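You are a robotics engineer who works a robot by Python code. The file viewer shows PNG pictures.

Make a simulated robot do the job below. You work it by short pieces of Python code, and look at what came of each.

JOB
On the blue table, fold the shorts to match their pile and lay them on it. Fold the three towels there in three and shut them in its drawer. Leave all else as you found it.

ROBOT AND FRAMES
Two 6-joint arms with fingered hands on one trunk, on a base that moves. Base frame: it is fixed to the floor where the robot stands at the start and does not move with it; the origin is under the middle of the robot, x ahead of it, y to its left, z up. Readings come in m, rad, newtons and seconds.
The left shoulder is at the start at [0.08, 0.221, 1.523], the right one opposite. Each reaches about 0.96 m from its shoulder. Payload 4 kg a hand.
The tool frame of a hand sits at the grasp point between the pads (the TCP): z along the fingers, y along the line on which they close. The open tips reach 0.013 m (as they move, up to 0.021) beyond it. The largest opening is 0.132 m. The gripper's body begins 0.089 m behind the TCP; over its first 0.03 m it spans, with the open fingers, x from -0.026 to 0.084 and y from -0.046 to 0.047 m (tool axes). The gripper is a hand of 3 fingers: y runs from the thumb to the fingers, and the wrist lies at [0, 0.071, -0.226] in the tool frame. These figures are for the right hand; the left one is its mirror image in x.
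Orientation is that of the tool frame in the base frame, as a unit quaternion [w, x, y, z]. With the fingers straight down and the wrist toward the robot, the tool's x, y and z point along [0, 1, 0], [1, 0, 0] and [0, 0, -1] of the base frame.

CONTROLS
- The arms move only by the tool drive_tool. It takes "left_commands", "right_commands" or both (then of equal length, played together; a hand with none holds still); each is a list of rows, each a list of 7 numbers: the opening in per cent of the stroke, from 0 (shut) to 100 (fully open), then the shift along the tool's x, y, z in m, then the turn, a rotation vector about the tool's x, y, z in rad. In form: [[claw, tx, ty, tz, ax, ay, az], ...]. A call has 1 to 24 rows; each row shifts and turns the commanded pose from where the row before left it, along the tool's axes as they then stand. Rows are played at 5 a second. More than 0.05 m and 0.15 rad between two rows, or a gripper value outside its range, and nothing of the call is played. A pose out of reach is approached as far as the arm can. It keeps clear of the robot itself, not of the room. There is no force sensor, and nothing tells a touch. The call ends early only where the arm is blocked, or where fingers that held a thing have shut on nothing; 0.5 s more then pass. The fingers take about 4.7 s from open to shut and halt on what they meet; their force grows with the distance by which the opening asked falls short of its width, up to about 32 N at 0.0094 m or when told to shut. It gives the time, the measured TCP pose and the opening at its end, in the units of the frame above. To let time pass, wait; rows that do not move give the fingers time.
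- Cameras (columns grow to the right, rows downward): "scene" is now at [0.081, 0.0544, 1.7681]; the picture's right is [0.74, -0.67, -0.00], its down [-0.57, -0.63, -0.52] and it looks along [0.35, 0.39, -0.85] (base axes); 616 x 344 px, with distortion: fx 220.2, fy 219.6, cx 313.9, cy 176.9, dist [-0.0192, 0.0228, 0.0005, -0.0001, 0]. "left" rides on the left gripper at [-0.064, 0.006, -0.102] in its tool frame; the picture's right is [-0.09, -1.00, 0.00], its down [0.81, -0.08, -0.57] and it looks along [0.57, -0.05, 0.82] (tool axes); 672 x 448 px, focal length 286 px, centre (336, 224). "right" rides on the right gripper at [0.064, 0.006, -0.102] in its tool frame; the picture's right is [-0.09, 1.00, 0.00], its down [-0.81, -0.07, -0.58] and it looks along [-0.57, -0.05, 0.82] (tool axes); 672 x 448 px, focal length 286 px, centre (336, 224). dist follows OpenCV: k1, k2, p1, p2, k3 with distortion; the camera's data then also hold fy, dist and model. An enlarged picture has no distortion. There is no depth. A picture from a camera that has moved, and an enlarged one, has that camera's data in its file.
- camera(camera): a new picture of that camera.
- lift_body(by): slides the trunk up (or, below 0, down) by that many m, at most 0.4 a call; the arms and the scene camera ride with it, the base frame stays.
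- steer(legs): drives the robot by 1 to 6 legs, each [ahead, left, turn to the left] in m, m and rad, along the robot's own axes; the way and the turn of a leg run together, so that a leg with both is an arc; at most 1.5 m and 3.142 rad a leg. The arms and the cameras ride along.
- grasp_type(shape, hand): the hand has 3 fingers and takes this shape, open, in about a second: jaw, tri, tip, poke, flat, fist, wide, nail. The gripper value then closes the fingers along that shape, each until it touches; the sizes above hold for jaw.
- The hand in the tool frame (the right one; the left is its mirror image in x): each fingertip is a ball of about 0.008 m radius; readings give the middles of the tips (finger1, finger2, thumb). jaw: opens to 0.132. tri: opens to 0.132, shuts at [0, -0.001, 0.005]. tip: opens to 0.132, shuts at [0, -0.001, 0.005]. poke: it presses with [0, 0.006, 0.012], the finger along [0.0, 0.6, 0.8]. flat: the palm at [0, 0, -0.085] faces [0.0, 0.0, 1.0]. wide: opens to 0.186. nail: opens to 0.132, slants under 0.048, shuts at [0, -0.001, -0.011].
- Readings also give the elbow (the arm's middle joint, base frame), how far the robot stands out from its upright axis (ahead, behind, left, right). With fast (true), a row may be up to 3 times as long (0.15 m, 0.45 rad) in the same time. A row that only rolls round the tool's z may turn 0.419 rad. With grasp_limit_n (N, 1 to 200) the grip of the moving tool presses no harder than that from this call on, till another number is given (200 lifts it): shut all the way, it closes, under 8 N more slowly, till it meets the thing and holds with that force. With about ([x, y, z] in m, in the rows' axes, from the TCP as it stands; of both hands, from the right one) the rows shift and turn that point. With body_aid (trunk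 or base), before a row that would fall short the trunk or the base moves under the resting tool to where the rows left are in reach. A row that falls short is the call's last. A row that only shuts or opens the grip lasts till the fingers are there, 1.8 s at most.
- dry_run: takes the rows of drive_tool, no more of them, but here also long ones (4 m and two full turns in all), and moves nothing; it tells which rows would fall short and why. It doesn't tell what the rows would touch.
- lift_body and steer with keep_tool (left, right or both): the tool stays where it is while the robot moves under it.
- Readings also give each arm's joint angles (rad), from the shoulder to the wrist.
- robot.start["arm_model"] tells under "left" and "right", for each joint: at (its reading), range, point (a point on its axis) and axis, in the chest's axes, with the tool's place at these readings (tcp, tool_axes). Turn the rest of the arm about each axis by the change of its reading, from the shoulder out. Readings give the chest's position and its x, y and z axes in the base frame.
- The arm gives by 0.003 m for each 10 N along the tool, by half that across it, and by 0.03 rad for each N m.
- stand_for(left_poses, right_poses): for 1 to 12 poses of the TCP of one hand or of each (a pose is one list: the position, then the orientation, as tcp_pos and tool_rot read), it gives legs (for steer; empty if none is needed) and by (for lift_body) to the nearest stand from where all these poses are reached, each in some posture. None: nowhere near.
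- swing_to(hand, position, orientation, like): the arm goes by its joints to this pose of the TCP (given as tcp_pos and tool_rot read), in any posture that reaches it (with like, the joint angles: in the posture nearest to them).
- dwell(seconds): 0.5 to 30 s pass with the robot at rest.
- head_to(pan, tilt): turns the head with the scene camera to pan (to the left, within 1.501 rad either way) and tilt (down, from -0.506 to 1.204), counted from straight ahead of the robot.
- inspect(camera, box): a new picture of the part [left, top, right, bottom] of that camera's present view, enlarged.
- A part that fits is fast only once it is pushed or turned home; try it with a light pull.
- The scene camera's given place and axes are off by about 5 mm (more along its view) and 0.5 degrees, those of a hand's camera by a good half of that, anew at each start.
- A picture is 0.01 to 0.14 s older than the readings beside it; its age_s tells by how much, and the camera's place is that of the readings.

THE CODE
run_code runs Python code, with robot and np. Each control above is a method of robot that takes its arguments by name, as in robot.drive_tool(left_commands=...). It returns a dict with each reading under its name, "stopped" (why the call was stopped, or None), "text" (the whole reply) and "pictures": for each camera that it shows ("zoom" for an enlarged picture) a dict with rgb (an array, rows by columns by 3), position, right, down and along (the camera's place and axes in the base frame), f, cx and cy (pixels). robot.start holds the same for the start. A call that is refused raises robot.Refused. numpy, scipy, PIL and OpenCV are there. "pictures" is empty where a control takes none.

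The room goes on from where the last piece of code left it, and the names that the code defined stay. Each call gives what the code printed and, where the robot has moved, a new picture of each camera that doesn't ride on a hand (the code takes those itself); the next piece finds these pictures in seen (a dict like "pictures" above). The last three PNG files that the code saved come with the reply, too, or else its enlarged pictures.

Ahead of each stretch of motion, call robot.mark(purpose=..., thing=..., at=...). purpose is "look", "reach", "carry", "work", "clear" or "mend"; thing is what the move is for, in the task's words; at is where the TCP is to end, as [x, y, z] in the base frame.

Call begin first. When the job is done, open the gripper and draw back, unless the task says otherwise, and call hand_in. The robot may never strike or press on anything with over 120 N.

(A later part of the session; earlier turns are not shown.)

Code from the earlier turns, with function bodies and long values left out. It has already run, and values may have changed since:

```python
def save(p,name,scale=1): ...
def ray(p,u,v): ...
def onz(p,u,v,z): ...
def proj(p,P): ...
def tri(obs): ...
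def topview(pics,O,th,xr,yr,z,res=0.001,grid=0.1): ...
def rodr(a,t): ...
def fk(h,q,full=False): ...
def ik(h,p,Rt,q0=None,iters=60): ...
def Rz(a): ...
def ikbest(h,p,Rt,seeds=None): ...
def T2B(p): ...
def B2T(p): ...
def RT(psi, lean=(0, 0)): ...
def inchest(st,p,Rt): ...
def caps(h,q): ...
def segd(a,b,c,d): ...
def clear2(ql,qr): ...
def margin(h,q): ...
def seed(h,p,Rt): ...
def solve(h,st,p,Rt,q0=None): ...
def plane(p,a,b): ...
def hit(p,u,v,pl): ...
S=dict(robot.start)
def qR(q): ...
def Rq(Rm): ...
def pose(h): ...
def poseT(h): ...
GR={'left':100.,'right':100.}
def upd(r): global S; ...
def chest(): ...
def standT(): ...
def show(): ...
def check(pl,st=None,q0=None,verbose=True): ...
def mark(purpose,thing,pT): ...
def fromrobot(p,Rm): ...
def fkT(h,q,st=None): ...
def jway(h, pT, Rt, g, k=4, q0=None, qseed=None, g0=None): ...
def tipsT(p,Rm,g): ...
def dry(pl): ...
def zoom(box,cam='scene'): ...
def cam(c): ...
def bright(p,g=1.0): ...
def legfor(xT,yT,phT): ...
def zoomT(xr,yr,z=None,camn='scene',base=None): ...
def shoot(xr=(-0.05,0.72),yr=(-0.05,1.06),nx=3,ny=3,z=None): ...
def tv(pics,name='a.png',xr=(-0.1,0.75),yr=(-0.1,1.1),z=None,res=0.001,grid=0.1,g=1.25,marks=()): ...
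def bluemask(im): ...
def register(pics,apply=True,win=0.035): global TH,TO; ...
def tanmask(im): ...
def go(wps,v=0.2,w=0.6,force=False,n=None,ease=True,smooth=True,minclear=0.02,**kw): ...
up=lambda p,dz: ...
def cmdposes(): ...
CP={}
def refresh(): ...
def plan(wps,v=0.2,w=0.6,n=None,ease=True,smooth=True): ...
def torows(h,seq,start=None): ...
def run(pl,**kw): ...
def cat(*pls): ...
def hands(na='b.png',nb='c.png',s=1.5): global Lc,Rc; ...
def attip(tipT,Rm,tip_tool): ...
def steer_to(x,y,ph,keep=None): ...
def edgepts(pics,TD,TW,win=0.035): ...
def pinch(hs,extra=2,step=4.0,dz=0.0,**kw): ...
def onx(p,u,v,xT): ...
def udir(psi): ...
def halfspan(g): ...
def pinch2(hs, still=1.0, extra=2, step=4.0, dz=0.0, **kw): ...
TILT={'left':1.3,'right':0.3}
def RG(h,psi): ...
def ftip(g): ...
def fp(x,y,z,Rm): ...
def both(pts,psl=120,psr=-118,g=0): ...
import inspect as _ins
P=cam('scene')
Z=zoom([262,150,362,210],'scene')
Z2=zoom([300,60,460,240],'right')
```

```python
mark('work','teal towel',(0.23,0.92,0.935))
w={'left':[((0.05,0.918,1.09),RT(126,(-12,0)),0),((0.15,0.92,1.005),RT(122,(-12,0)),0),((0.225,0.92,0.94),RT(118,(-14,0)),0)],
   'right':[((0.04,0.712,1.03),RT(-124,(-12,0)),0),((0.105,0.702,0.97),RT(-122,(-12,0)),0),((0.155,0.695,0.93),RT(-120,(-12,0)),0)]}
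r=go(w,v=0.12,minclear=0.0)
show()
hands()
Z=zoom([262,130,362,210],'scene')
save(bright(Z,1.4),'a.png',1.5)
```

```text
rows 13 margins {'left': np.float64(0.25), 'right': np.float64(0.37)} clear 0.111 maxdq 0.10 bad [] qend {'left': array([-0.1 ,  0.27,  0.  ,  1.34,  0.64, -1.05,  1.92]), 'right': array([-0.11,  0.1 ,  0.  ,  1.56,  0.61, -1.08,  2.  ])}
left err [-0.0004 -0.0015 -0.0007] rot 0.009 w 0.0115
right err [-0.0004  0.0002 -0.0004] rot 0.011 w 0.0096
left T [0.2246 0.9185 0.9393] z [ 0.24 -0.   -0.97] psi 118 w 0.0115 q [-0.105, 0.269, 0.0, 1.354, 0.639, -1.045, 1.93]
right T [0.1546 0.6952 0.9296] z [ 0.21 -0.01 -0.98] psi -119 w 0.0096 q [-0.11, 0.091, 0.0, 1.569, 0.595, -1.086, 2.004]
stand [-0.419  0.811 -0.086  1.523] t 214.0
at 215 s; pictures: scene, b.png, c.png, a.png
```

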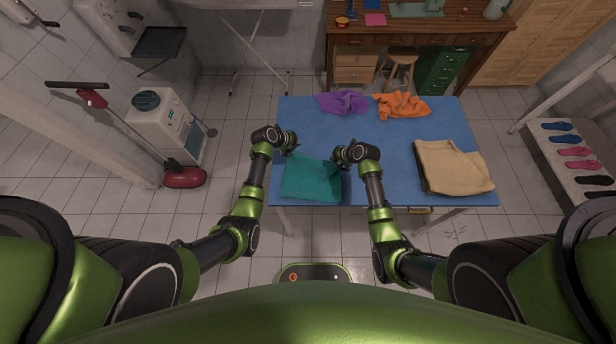

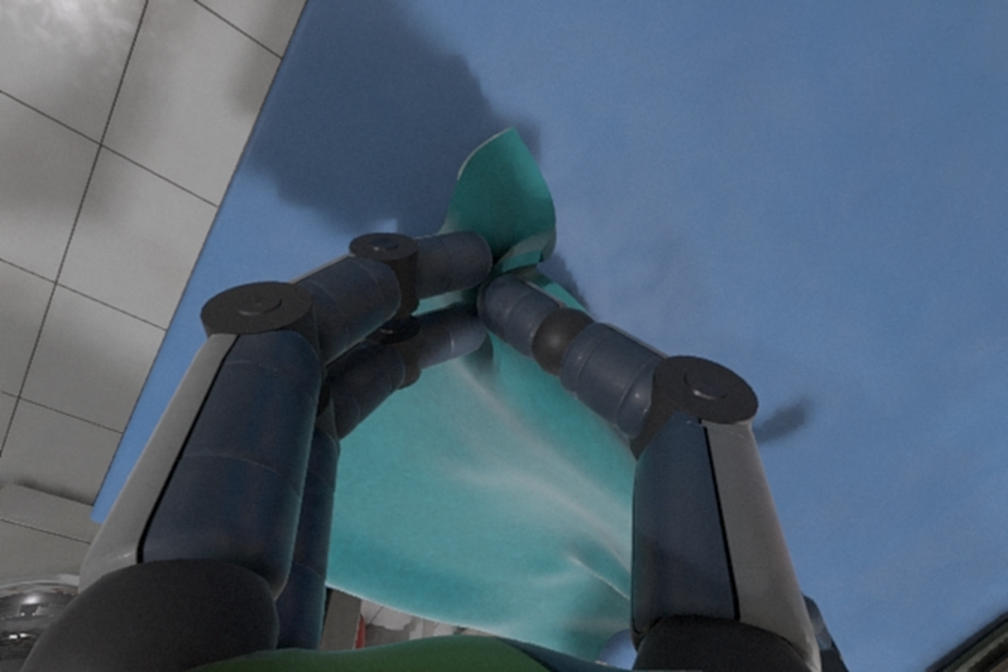

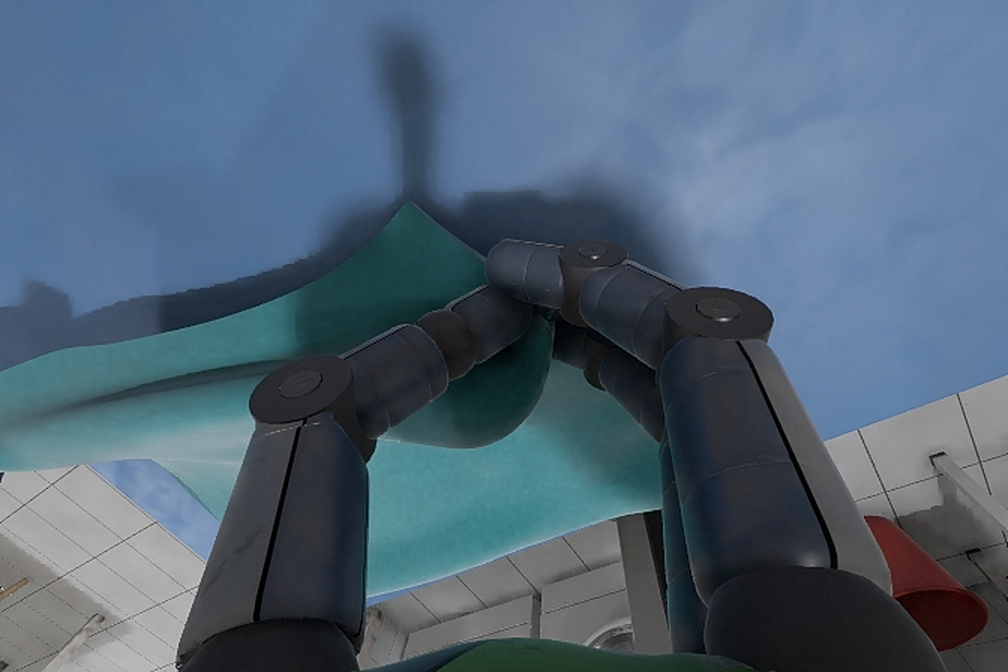

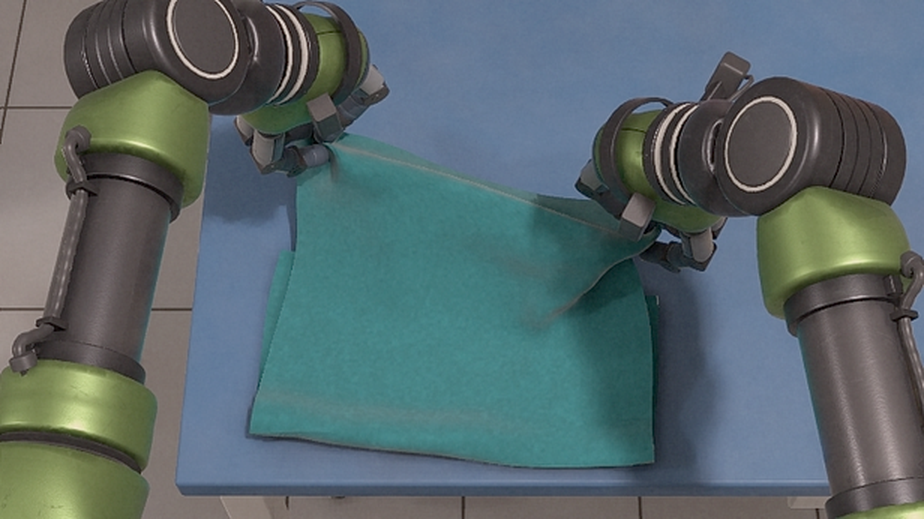

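```python
tv([Z],'a.png',xr=(-0.05,0.35),yr=(0.6,1.05),z=0.868,res=0.0005,grid=0.05)
for z in [0.862,0.875,0.89]:
    print(z,B2T(onz(Rc,(411/1.5,203/1.5),z)), B2T(onz(Lc,(513/1.5,128/1.5),z+0.02)))
```

```text
Traceback (most recent call last):
  File "code82", line 3, in <module>
    print(z,B2T(onz(Rc,(411/1.5,203/1.5),z)), B2T(onz(Lc,(513/1.5,128/1.5),z+0.02)))
                ~~~^^^^^^^^^^^^^^^^^^^^^^^^
TypeError: onz() missing 1 required positional argument: 'z'
at 215 s; pictures: a.png
```

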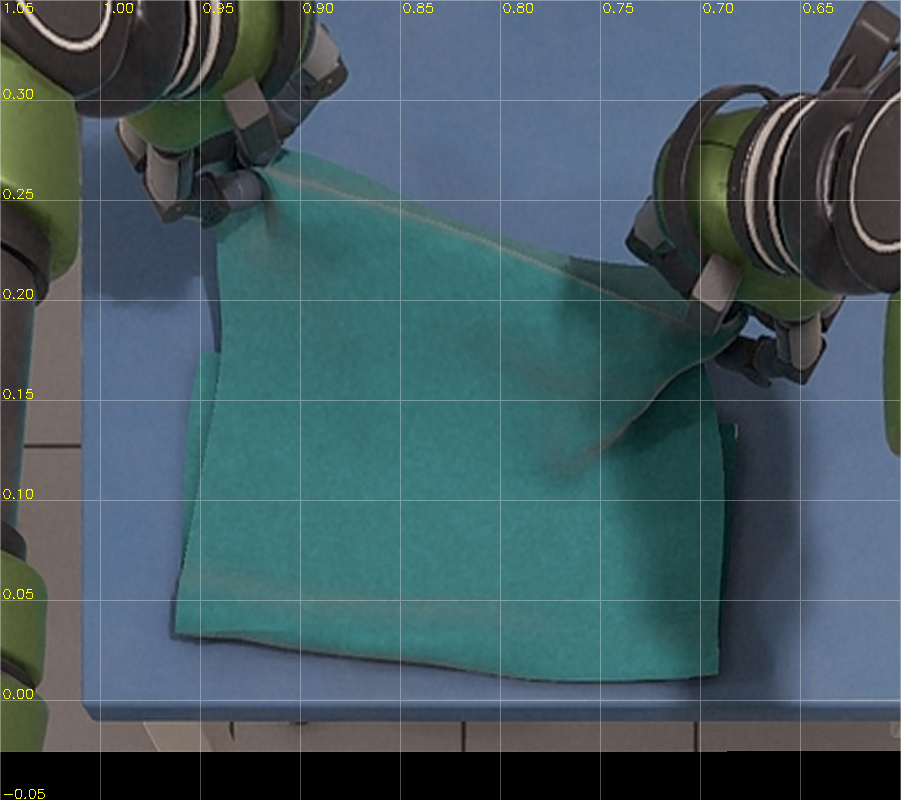

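```python
mark('work','teal towel',(0.292,0.928,0.89))
w={'left':[((0.27,0.925,0.912),RT(118,(-15,0)),0),((0.292,0.928,0.891),RT(118,(-15,0)),0)],
   'right':[((0.185,0.69,0.915),RT(-122,(-10,0)),0),((0.196,0.688,0.893),RT(-124,(-8,0)),0)]}
r=go(w,v=0.08,minclear=0.0)
show()
hands()
Z=zoom([262,120,362,210],'scene')
tv([Z],'a.png',xr=(-0.05,0.40),yr=(0.6,1.05),z=0.868,res=0.0005,grid=0.05)
```

```text
rows 8 margins {'left': np.float64(0.46), 'right': np.float64(0.91)} clear 0.137 maxdq 0.10 bad [] qend {'left': array([-0.07,  0.53,  0.  ,  0.81,  0.8 , -0.84,  1.64]), 'right': array([-0.09,  0.25,  0.  ,  1.26,  0.63, -0.99,  2.  ])}
left err [-0.0029 -0.0053 -0.0013] rot 0.014 w 0.0115
right err [0.0021 0.0036 0.0018] rot 0.008 w 0.0089
left T [0.2891 0.9227 0.8897] z [ 0.25 -0.01 -0.97] psi 117 w 0.0115 q [-0.082, 0.508, 0.0, 0.841, 0.794, -0.845, 1.669]
right T [0.1981 0.6916 0.8948] z [ 0.14 -0.   -0.99] psi -123 w 0.0089 q [-0.093, 0.25, 0.0, 1.276, 0.616, -1.002, 2.009]
stand [-0.419  0.811 -0.086  1.523] t 216.7
at 218 s; pictures: scene, b.png, c.png, a.png
```

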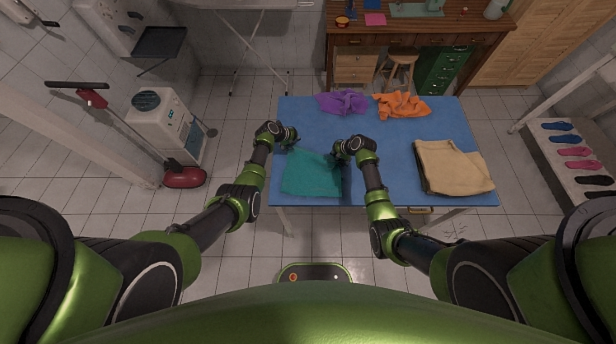

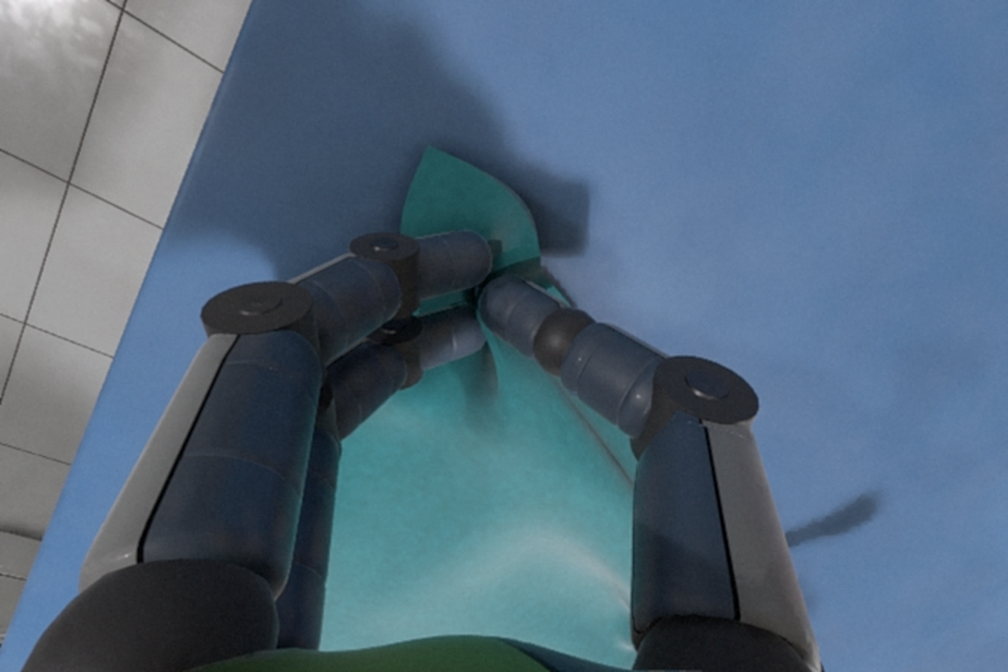

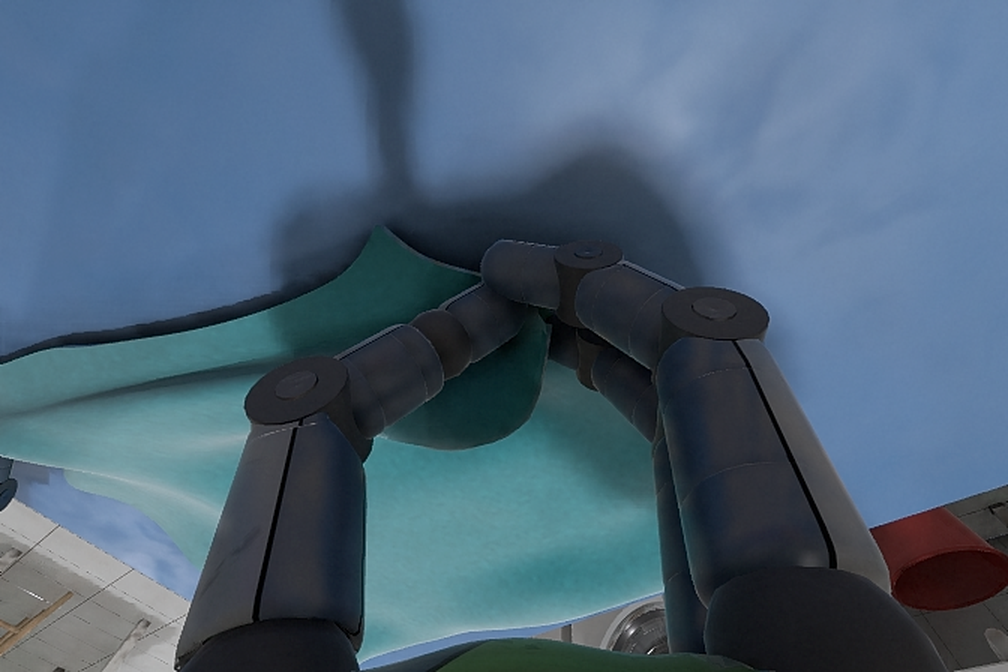

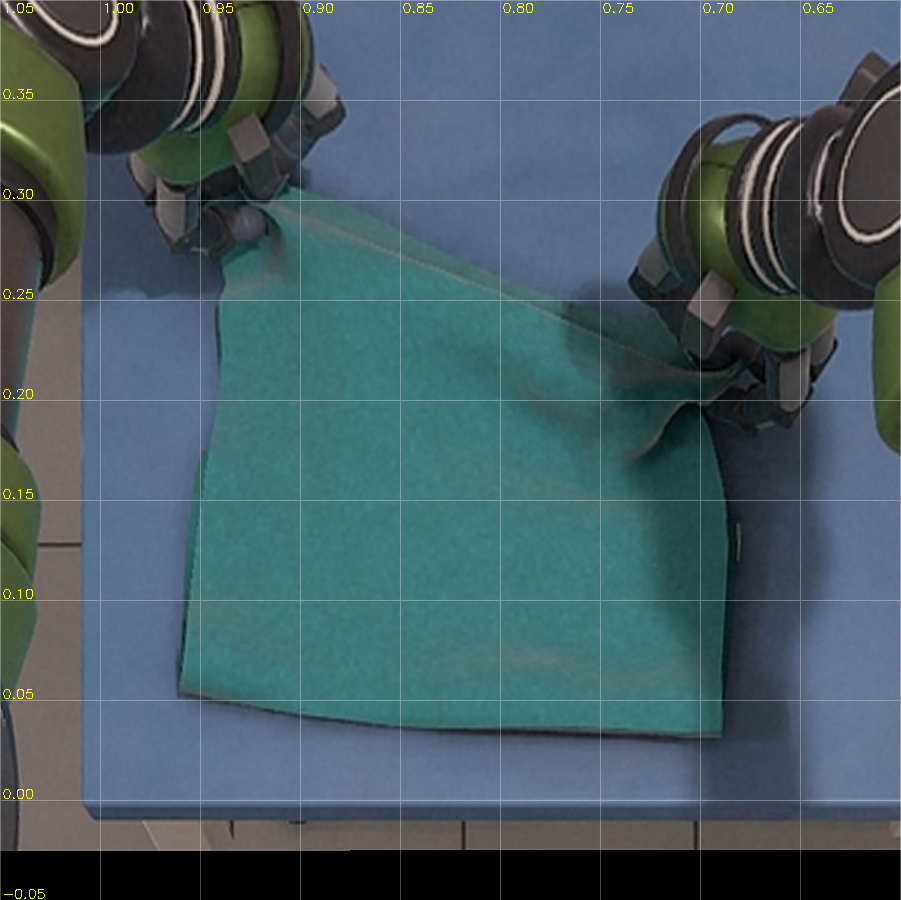

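```python
mark('clear','teal towel',(0.22,0.92,0.95))
w={'left':[((0.292,0.928,0.893),None,22),((0.28,0.927,0.925),RT(124,(-12,0)),35),((0.22,0.92,0.955),RT(140,(-4,0)),52)],
   'right':[((0.199,0.688,0.895),None,22),((0.20,0.688,0.928),RT(-128,(-6,0)),35),((0.185,0.71,0.955),RT(-142,(0,0)),52)]}
r=go(w,v=0.12,minclear=0.0)
show()
hands()
Z=zoom([262,120,362,210],'scene')
tv([Z],'a.png',xr=(-0.05,0.40),yr=(0.6,1.05),z=0.868,res=0.0005,grid=0.05)
```

```text
rows 15 margins {'left': np.float64(0.45), 'right': np.float64(0.42)} clear 0.112 maxdq 0.13 bad [] qend {'left': array([-0.13,  0.31,  0.  ,  1.36,  0.41, -1.03,  2.46]), 'right': array([-0.17,  0.26,  0.  ,  1.45,  0.35, -1.1 ,  2.58])}
left err [-0.0002 -0.0004  0.    ] rot 0.006 w 0.0682
right err [ 0.0002 -0.0005  0.001 ] rot 0.014 w 0.0683
left T [0.2198 0.9196 0.955 ] z [ 0.07  0.   -1.  ] psi 140 w 0.0682 q [-0.136, 0.305, 0.0, 1.381, 0.396, -1.031, 2.48]
right T [0.1852 0.7095 0.956 ] z [-0.   -0.01 -1.  ] psi -142 w 0.0683 q [-0.164, 0.257, 0.0, 1.466, 0.344, -1.119, 2.578]
stand [-0.419  0.811 -0.086  1.523] t 223.1
at 223 s; pictures: scene, b.png, c.png, a.png
```

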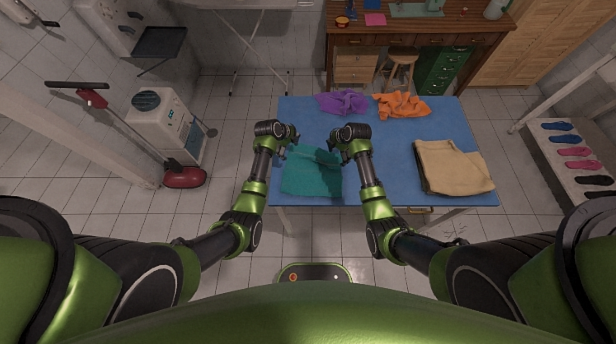

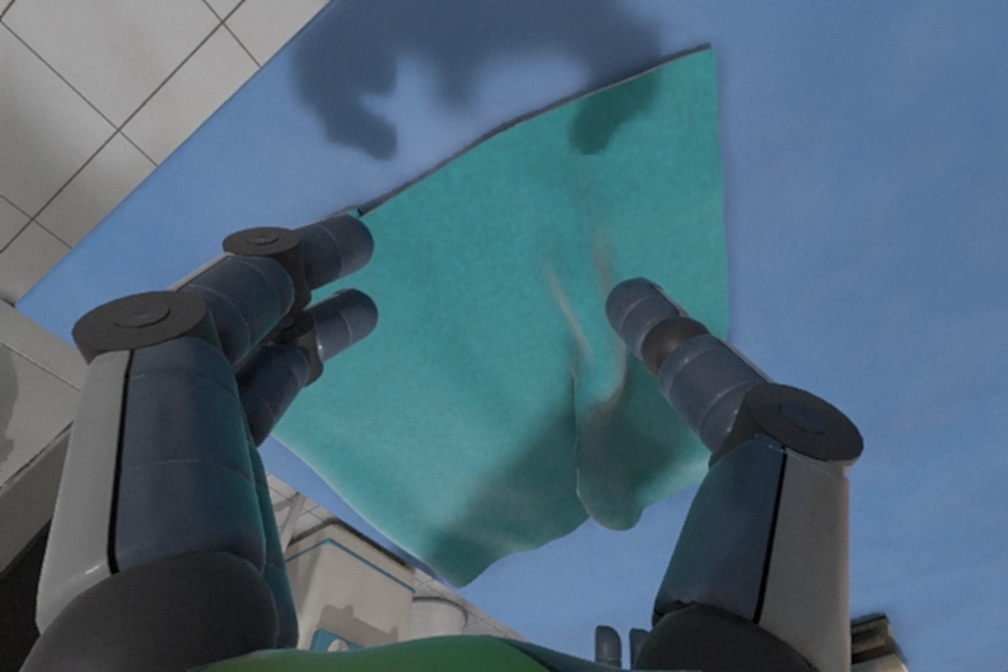

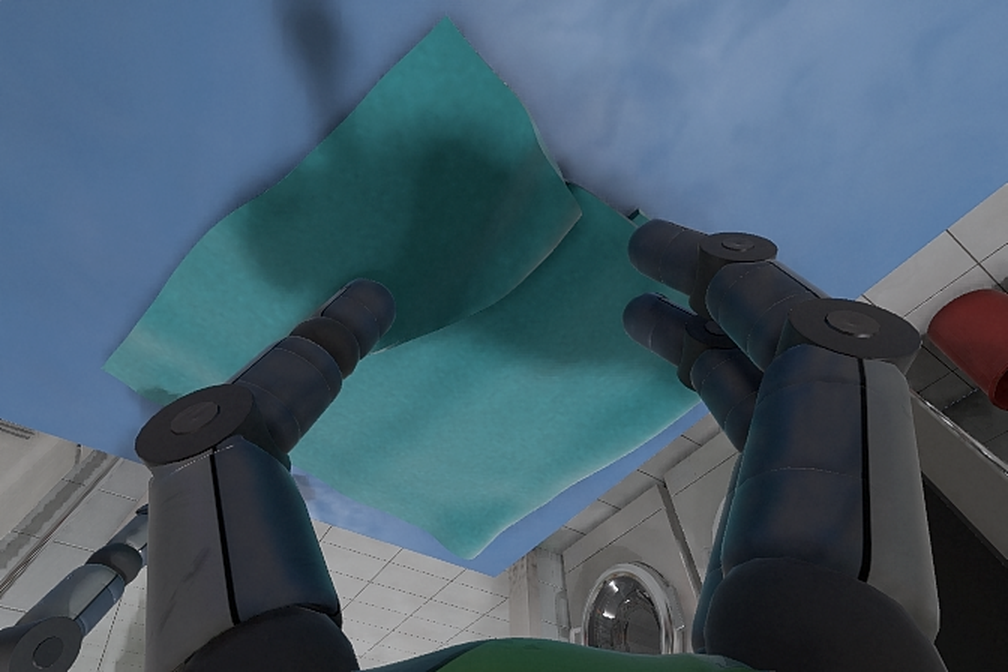

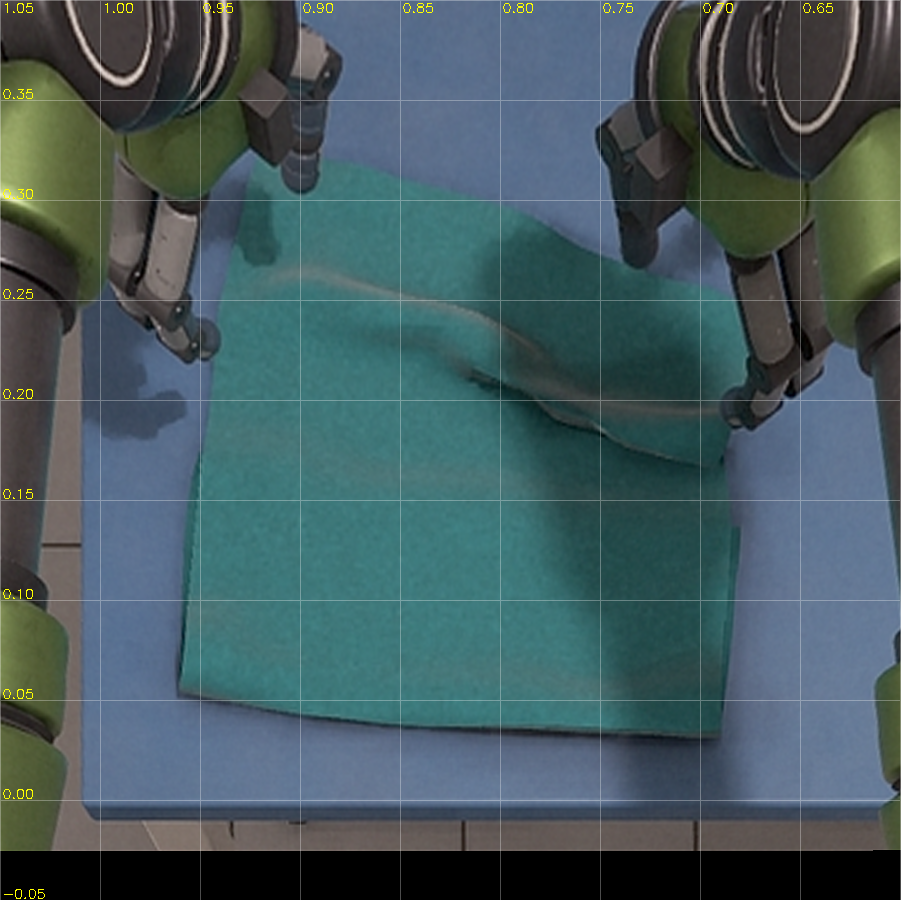

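```python
tv([Rc],'a.png',xr=(0,0.40),yr=(0.6,1.0),z=0.865,res=0.0005,grid=0.05,g=1.5)
tv([Lc],'b.png',xr=(0,0.40),yr=(0.6,1.0),z=0.865,res=0.0005,grid=0.05,g=1.3)
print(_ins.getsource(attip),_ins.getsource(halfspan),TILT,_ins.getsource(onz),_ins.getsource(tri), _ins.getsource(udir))
```

```text
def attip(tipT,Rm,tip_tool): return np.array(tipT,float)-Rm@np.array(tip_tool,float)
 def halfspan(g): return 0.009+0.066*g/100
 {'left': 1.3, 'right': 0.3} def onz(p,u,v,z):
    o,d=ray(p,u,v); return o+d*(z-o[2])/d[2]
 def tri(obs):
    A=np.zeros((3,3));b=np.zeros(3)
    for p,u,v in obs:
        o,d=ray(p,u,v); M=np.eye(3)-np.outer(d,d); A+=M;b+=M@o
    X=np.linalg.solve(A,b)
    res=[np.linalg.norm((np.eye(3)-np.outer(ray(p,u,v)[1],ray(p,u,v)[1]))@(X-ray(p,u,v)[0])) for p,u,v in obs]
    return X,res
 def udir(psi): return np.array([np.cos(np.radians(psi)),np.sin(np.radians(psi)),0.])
at 223 s; pictures: a.png, b.png
```

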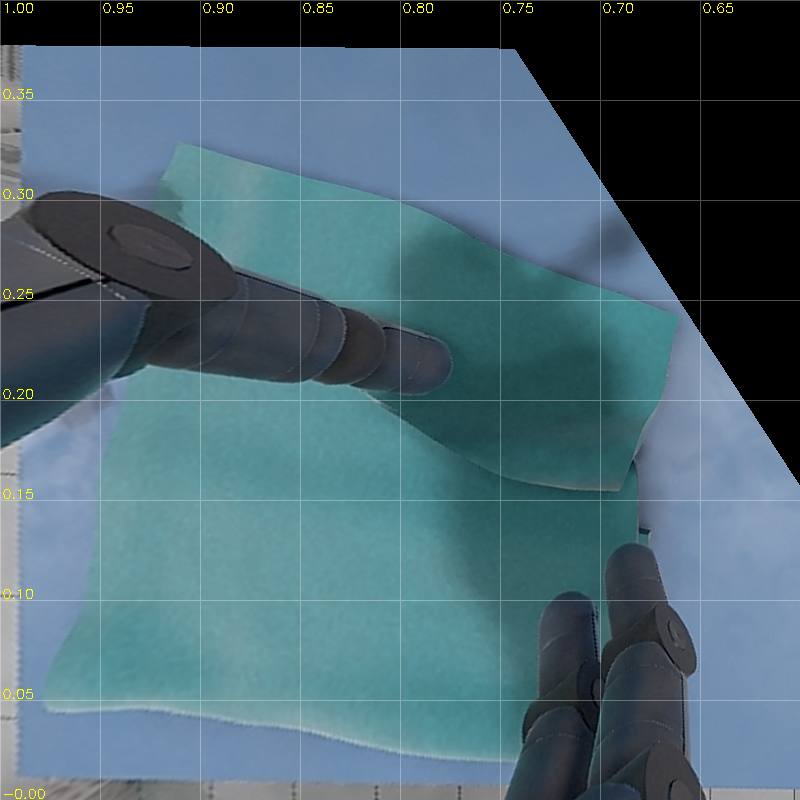

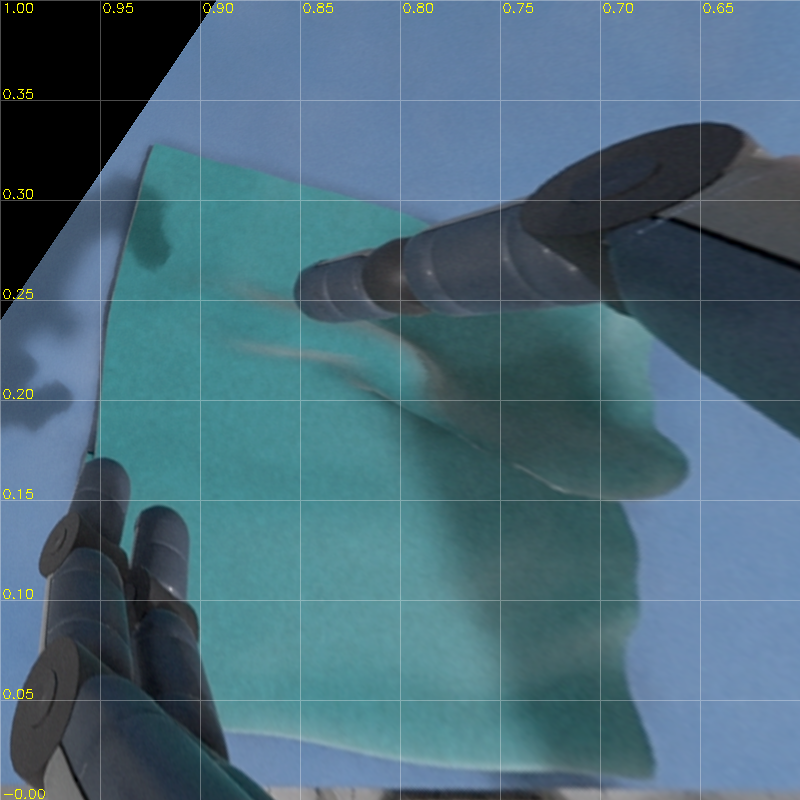

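```python
def RTt(h,psi,t):
    u=udir(psi); a=TILT[h]+t; return RT(psi,(-a*u[0],-a*u[1]))
Rr=RTt('right',-128,6); th=[0,-halfspan(52),0.004]
Rl=RTt('left',150,2)
pl0=np.array([0.19,0.905,0.8775])
mark('mend','teal towel',attip((0.297,0.70,0.87),Rr,th))
w={'left':[(up(pl0,0.03),Rl,54),(up(pl0,0.008),Rl,54),(pl0,Rl,54)],
   'right':[(attip((0.226,0.703,0.91),Rr,th),Rr,52),(attip((0.227,0.703,0.882),Rr,th),Rr,52),(attip((0.228,0.703,0.8695),Rr,th),Rr,52)]}
r=go(w,v=0.1,minclear=0.0)
if r is not None:
    w={'right':[(attip((0.297,0.70,0.8695),Rr,th),Rr,52),(attip((0.30,0.70,0.895),Rr,th),Rr,52)]}
    r=go(w,v=0.07,minclear=0.0,smooth=False)
show()
hands()
tv([Rc],'a.png',xr=(0,0.40),yr=(0.6,1.0),z=0.865,res=0.0005,grid=0.05,g=1.5)
Z=zoom([262,120,362,210],'scene')
tv([Z],'b.png',xr=(-0.05,0.40),yr=(0.6,1.05),z=0.868,res=0.0005,grid=0.05)
```

```text
rows 7 margins {'left': np.float64(0.26), 'right': np.float64(0.47)} clear 0.115 maxdq 0.11 bad [] qend {'left': array([-0.2 ,  0.32,  0.  ,  1.15,  0.26, -0.87,  2.71]), 'right': array([-0.09,  0.41,  0.  ,  1.03,  0.48, -1.06,  2.16])}
left err [ 0.0002 -0.0013  0.0019] rot 0.006 w 0.0713
right err [-0.0001 -0.0004  0.0027] rot 0.014 w 0.0672
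rows 9 margins {'right': np.float64(0.1)} clear 0.123 maxdq 0.18 bad [] qend {'right': array([-0.07,  0.69,  0.  ,  0.63,  0.52, -0.97,  2.08])}
right err [ 0.0007  0.0002 -0.0009] rot 0.011 w 0.0696
left T [0.1909 0.9035 0.8793] z [-0.05  0.03 -1.  ] psi 150 w 0.0726 q [-0.204, 0.314, 0.0, 1.169, 0.246, -0.876, 2.726]
right T [0.2745 0.6666 0.9028] z [-0.07 -0.09 -0.99] psi -128 w 0.0696 q [-0.073, 0.677, 0.0, 0.656, 0.51, -0.984, 2.091]
stand [-0.419  0.811 -0.086  1.523] t 227.4
at 227 s; pictures: scene, c.png, a.png, b.png
```

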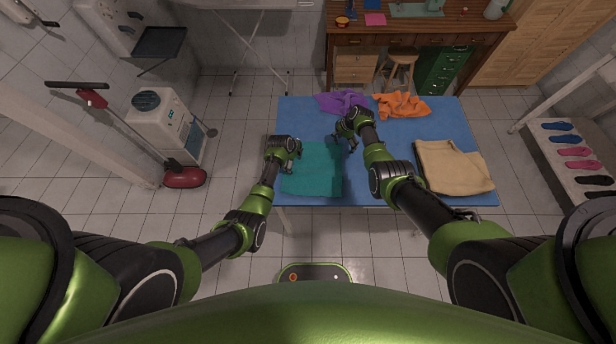

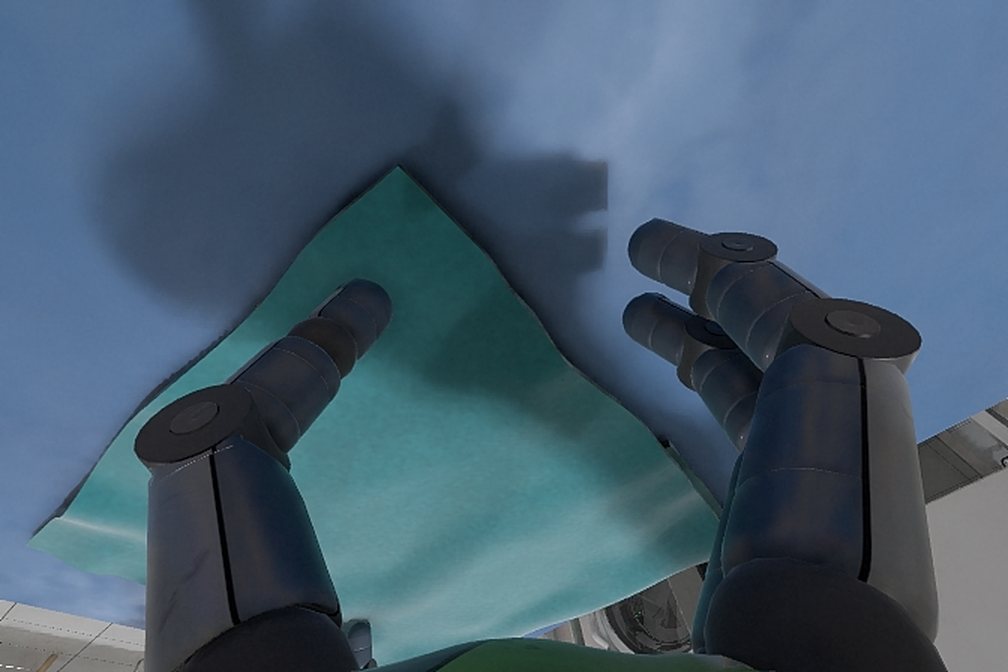

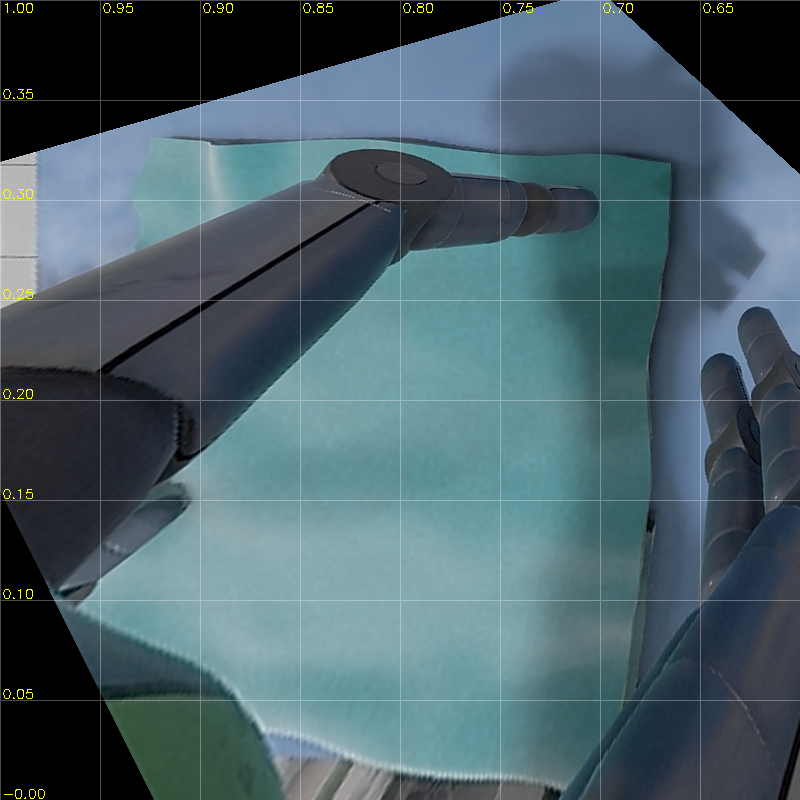

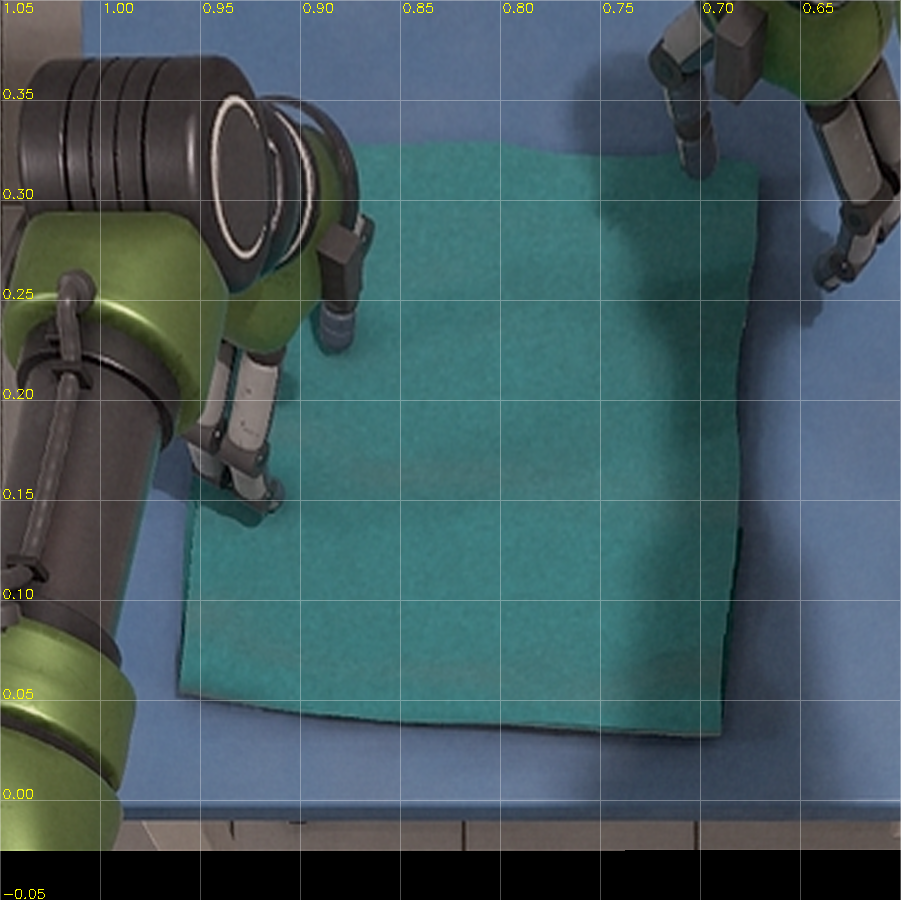

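```python
Rr=RTt('right',-150,2); pr0=np.array([0.184,0.73,0.8725])
mark('reach','teal towel',pr0)
w={'left':[(pl0,Rl,54),(pl0,Rl,54),(up(pl0,-0.0045),Rl,54)],
   'right':[((0.22,0.71,0.908),RTt('right',-143,3),54),(up(pr0,0.018),Rr,54),(pr0,Rr,54)]}
r=go(w,v=0.1,minclear=0.0)
if r is not None:
    mark('work','teal towel',(0.155,0.715,0.8725))
    r=pinch2(['left','right'],still=-0.85)
show()
hands()
Z=zoom([262,120,362,210],'scene')
tv([Z],'a.png',xr=(-0.05,0.40),yr=(0.6,1.05),z=0.868,res=0.0005,grid=0.05)
```

```text
rows 9 margins {'left': np.float64(0.29), 'right': np.float64(0.25)} clear 0.070 maxdq 0.12 bad [] qend {'left': array([-0.2 ,  0.32,  0.  ,  1.13,  0.26, -0.85,  2.71]), 'right': array([-0.23,  0.31,  0.  ,  1.15,  0.24, -0.84,  2.74])}
left err [ 0.0011 -0.0013  0.0052] rot 0.013 w 0.0712
right err [-0.0007 -0.0006  0.0043] rot 0.010 w 0.07
left err [ 0.0018 -0.0041  0.0043] rot 0.012 w 0.0137
right err [0.0012 0.002  0.0024] rot 0.010 w 0.018
left T [0.1672 0.9152 0.8776] z [-0.04  0.02 -1.  ] psi 150 w 0.0137 q [-0.187, 0.236, 0.0, 1.271, 0.262, -0.899, 2.709]
right T [0.1596 0.717  0.8751] z [-0.04 -0.02 -1.  ] psi -149 w 0.018 q [-0.213, 0.218, 0.0, 1.286, 0.248, -0.888, 2.726]
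stand [-0.419  0.811 -0.086  1.523] t 233.5
at 234 s; pictures: scene, b.png, c.png, a.png
```

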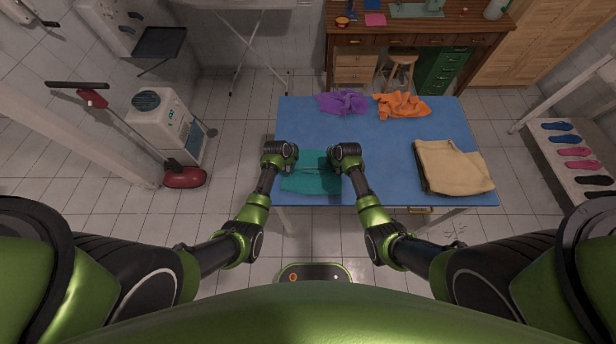

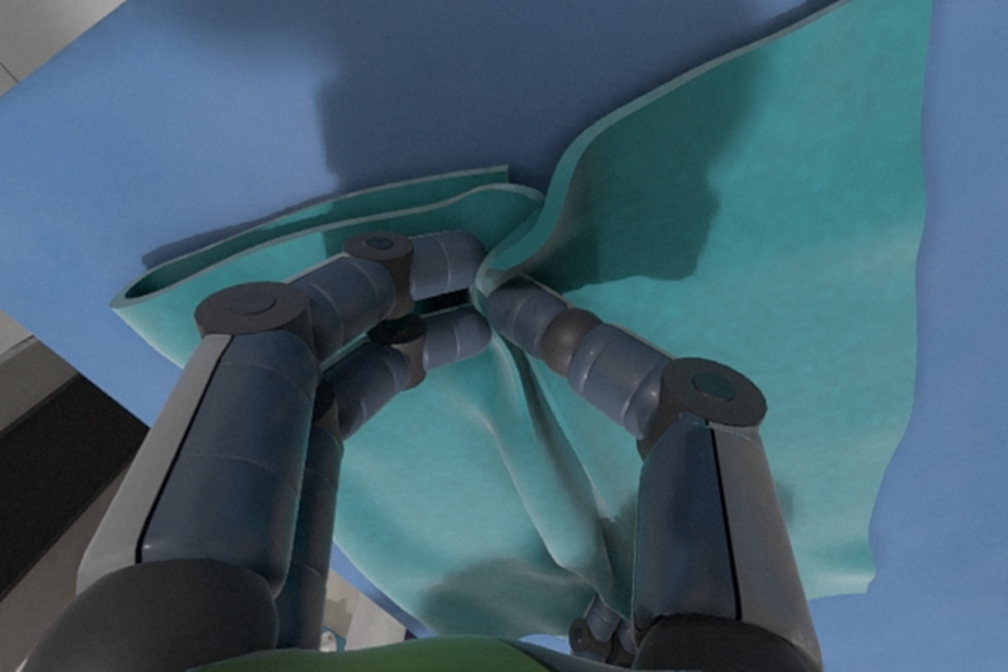

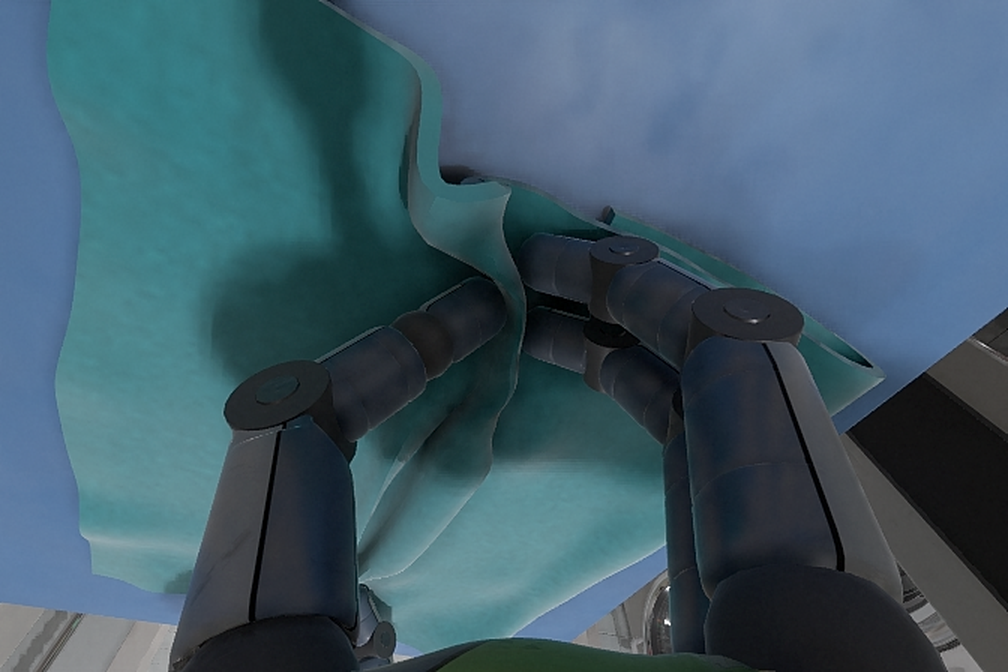

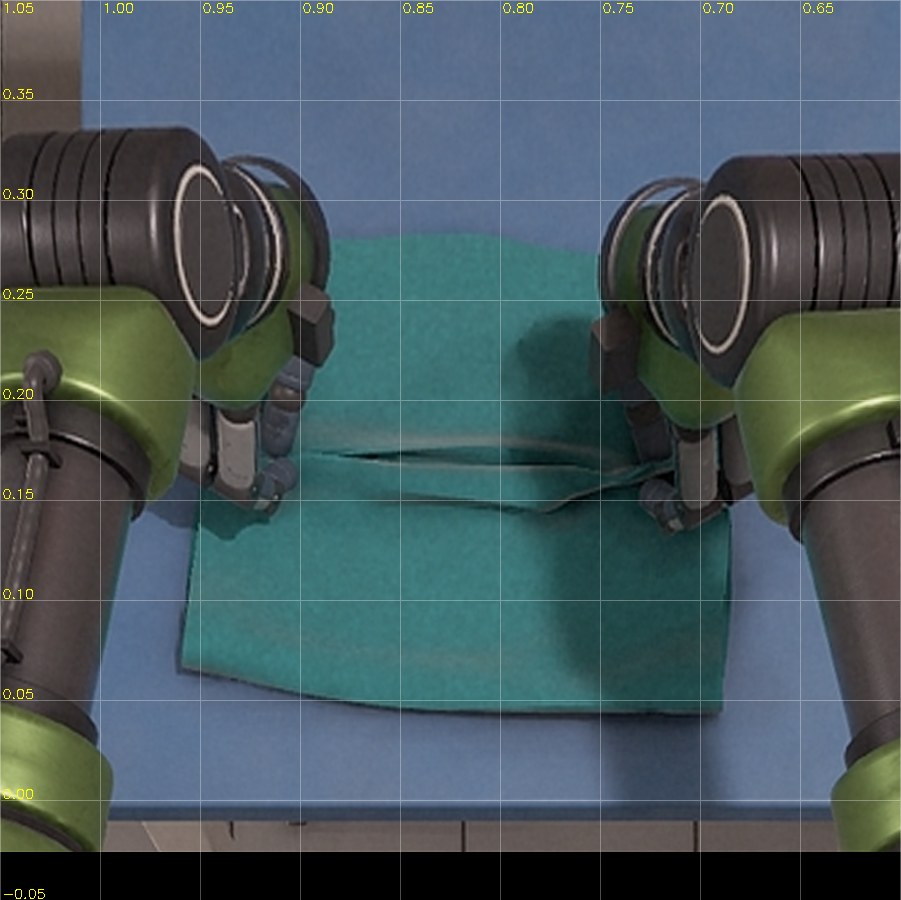

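```python
st=standT()
for lean in [0,10,20,30]:
    for h,y,ps in [('left',0.92,150),('right',0.715,-150)]:
        q,ok=None,None
        try:
            res=solve(h,st,np.array([0.18,y,0.895]),RT(ps,(lean,0)),np.array(S[h+' joints'] if h+' joints' in S else [ -0.2,0.23,0,1.27,0.26,-0.9,2.7]))
            print(lean,h,res)
        except Exception as e: print('E',e); break
```

```text
0 left (array([-0.1591,  0.2373,  0.    ,  1.3045,  0.2974, -0.9   ,  2.6712]), np.float64(5.095764151096782e-06))
0 right (array([-0.1975,  0.2478,  0.    ,  1.2912,  0.269 , -0.8877,  2.7141]), np.float64(2.9183597055151516e-06))
10 left (array([-0.1464,  0.3557,  0.    ,  1.1564,  0.3038, -1.0405,  2.706 ]), np.float64(8.831875894356963e-05))
10 right (array([-0.1822,  0.3663,  0.    ,  1.1416,  0.285 , -1.0272,  2.7416]), np.float64(9.044443669025774e-05))
20 left (array([-0.1354,  0.4973,  0.    ,  0.9353,  0.3191, -1.1333,  2.7238]), np.float64(2.3193340029580715e-05))
20 right (array([-0.1688,  0.5092,  0.    ,  0.9166,  0.3079, -1.1179,  2.7538]), np.float64(2.4109068139176297e-05))
30 left (array([-0.1261,  0.707 ,  0.    ,  0.5466,  0.3467, -1.1324,  2.7065]), np.float64(1.292238929430452e-05))
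30 right (array([-0.1575,  0.7288,  0.    ,  0.5066,  0.3435, -1.1062,  2.7289]), np.float64(2.4349923366426424e-05))
at 234 s; pictures: none, as the robot has not moved
```

```python
mark('work','teal towel',(0.05,0.925,0.998))
w={'left':[((0.155,0.92,0.915),RT(150,(0,0)),0),((0.11,0.923,0.97),RT(148,(-3,0)),0),((0.055,0.926,0.998),RT(146,(-5,0)),0)],
   'right':[((0.148,0.715,0.915),RT(-150,(0,0)),0),((0.098,0.718,0.972),RT(-148,(-3,0)),0),((0.038,0.721,1.0),RT(-146,(-5,0)),0)]}
r=go(w,v=0.12,minclear=0.0)
show()
hands()
Z=zoom([262,130,362,220],'scene'); save(bright(Z,1.4),'a.png',1.5)
```

```text
rows 10 margins {'left': np.float64(0.28), 'right': np.float64(0.18)} clear 0.101 maxdq 0.10 bad [] qend {'left': array([-0.2 , -0.13,  0.  ,  2.02,  0.26, -1.16,  2.72]), 'right': array([-0.3 , -0.16,  0.  ,  2.05,  0.18, -1.15,  2.82])}
left err [-0.0012 -0.003   0.    ] rot 0.012 w 0.013
right err [0.0018 0.0017 0.0005] rot 0.011 w 0.0162
left T [0.0538 0.923  0.998 ] z [ 0.08 -0.01 -1.  ] psi 146 w 0.013 q [-0.211, -0.136, 0.0, 2.028, 0.253, -1.157, 2.737]
right T [0.0398 0.7227 1.0005] z [ 0.08 -0.01 -1.  ] psi -146 w 0.0162 q [-0.3, -0.148, 0.0, 2.051, 0.183, -1.161, 2.819]
stand [-0.419  0.811 -0.086  1.523] t 236.1
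at 238 s; pictures: scene, b.png, c.png, a.png
```

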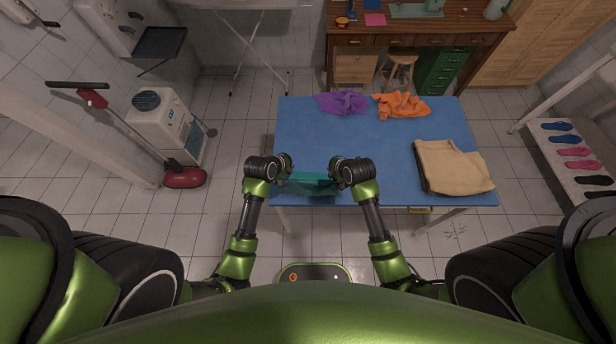

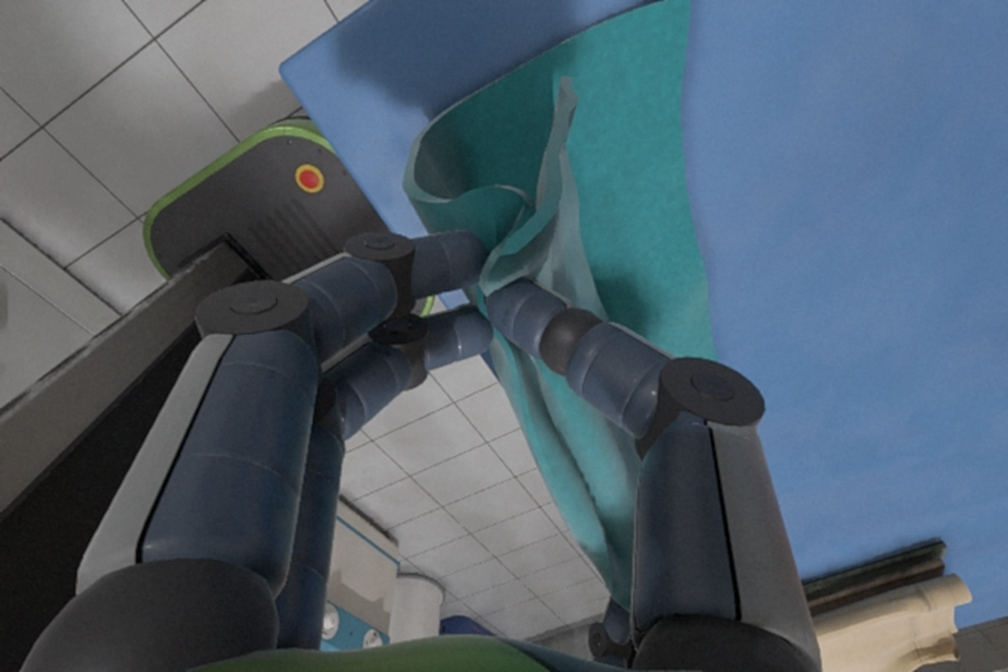

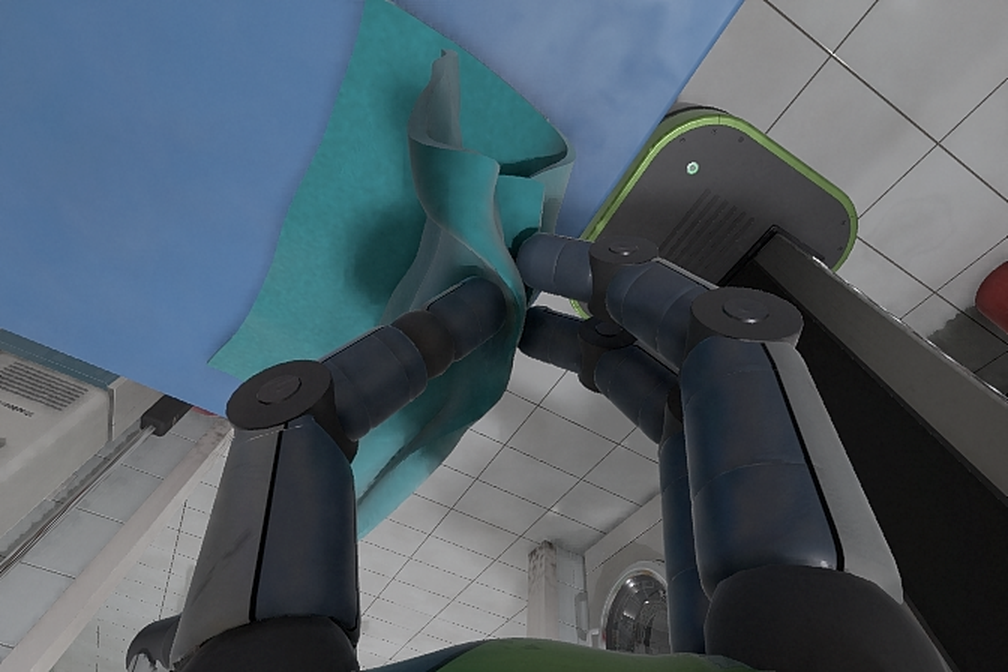

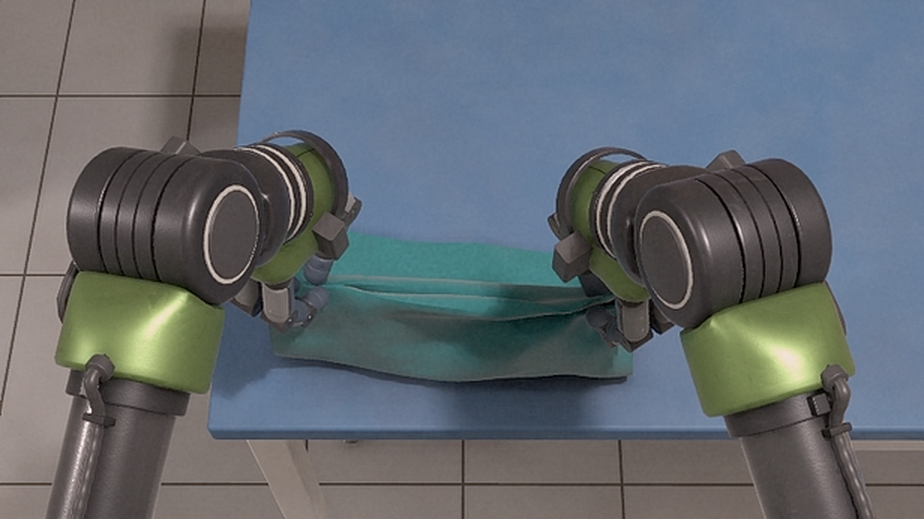

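```python
for z in [0.866,0.88,0.895]:
    print(z,B2T(onz(Lc,567/1.5,77/1.5,z)).round(3), B2T(onz(Rc,447/1.5,52/1.5,z)).round(3))
tv([Rc],'a.png',xr=(-0.05,0.25),yr=(0.6,1.0),z=0.864,res=0.0005,grid=0.05,g=1.5)
tv([Lc],'b.png',xr=(-0.05,0.25),yr=(0.65,1.05),z=0.864,res=0.0005,grid=0.05,g=1.3)
print(B2T(Lc['position']),B2T(Rc['position']))
```

```text
0.866 [0.116 0.948 0.866] [0.103 0.684 0.866]
0.88 [0.114 0.95  0.88 ] [0.101 0.683 0.88 ]
0.895 [0.111 0.952 0.895] [0.098 0.682 0.895]
[0.0769 0.9797 1.1025] [0.0636 0.6665 1.1057]
at 238 s; pictures: a.png, b.png
```

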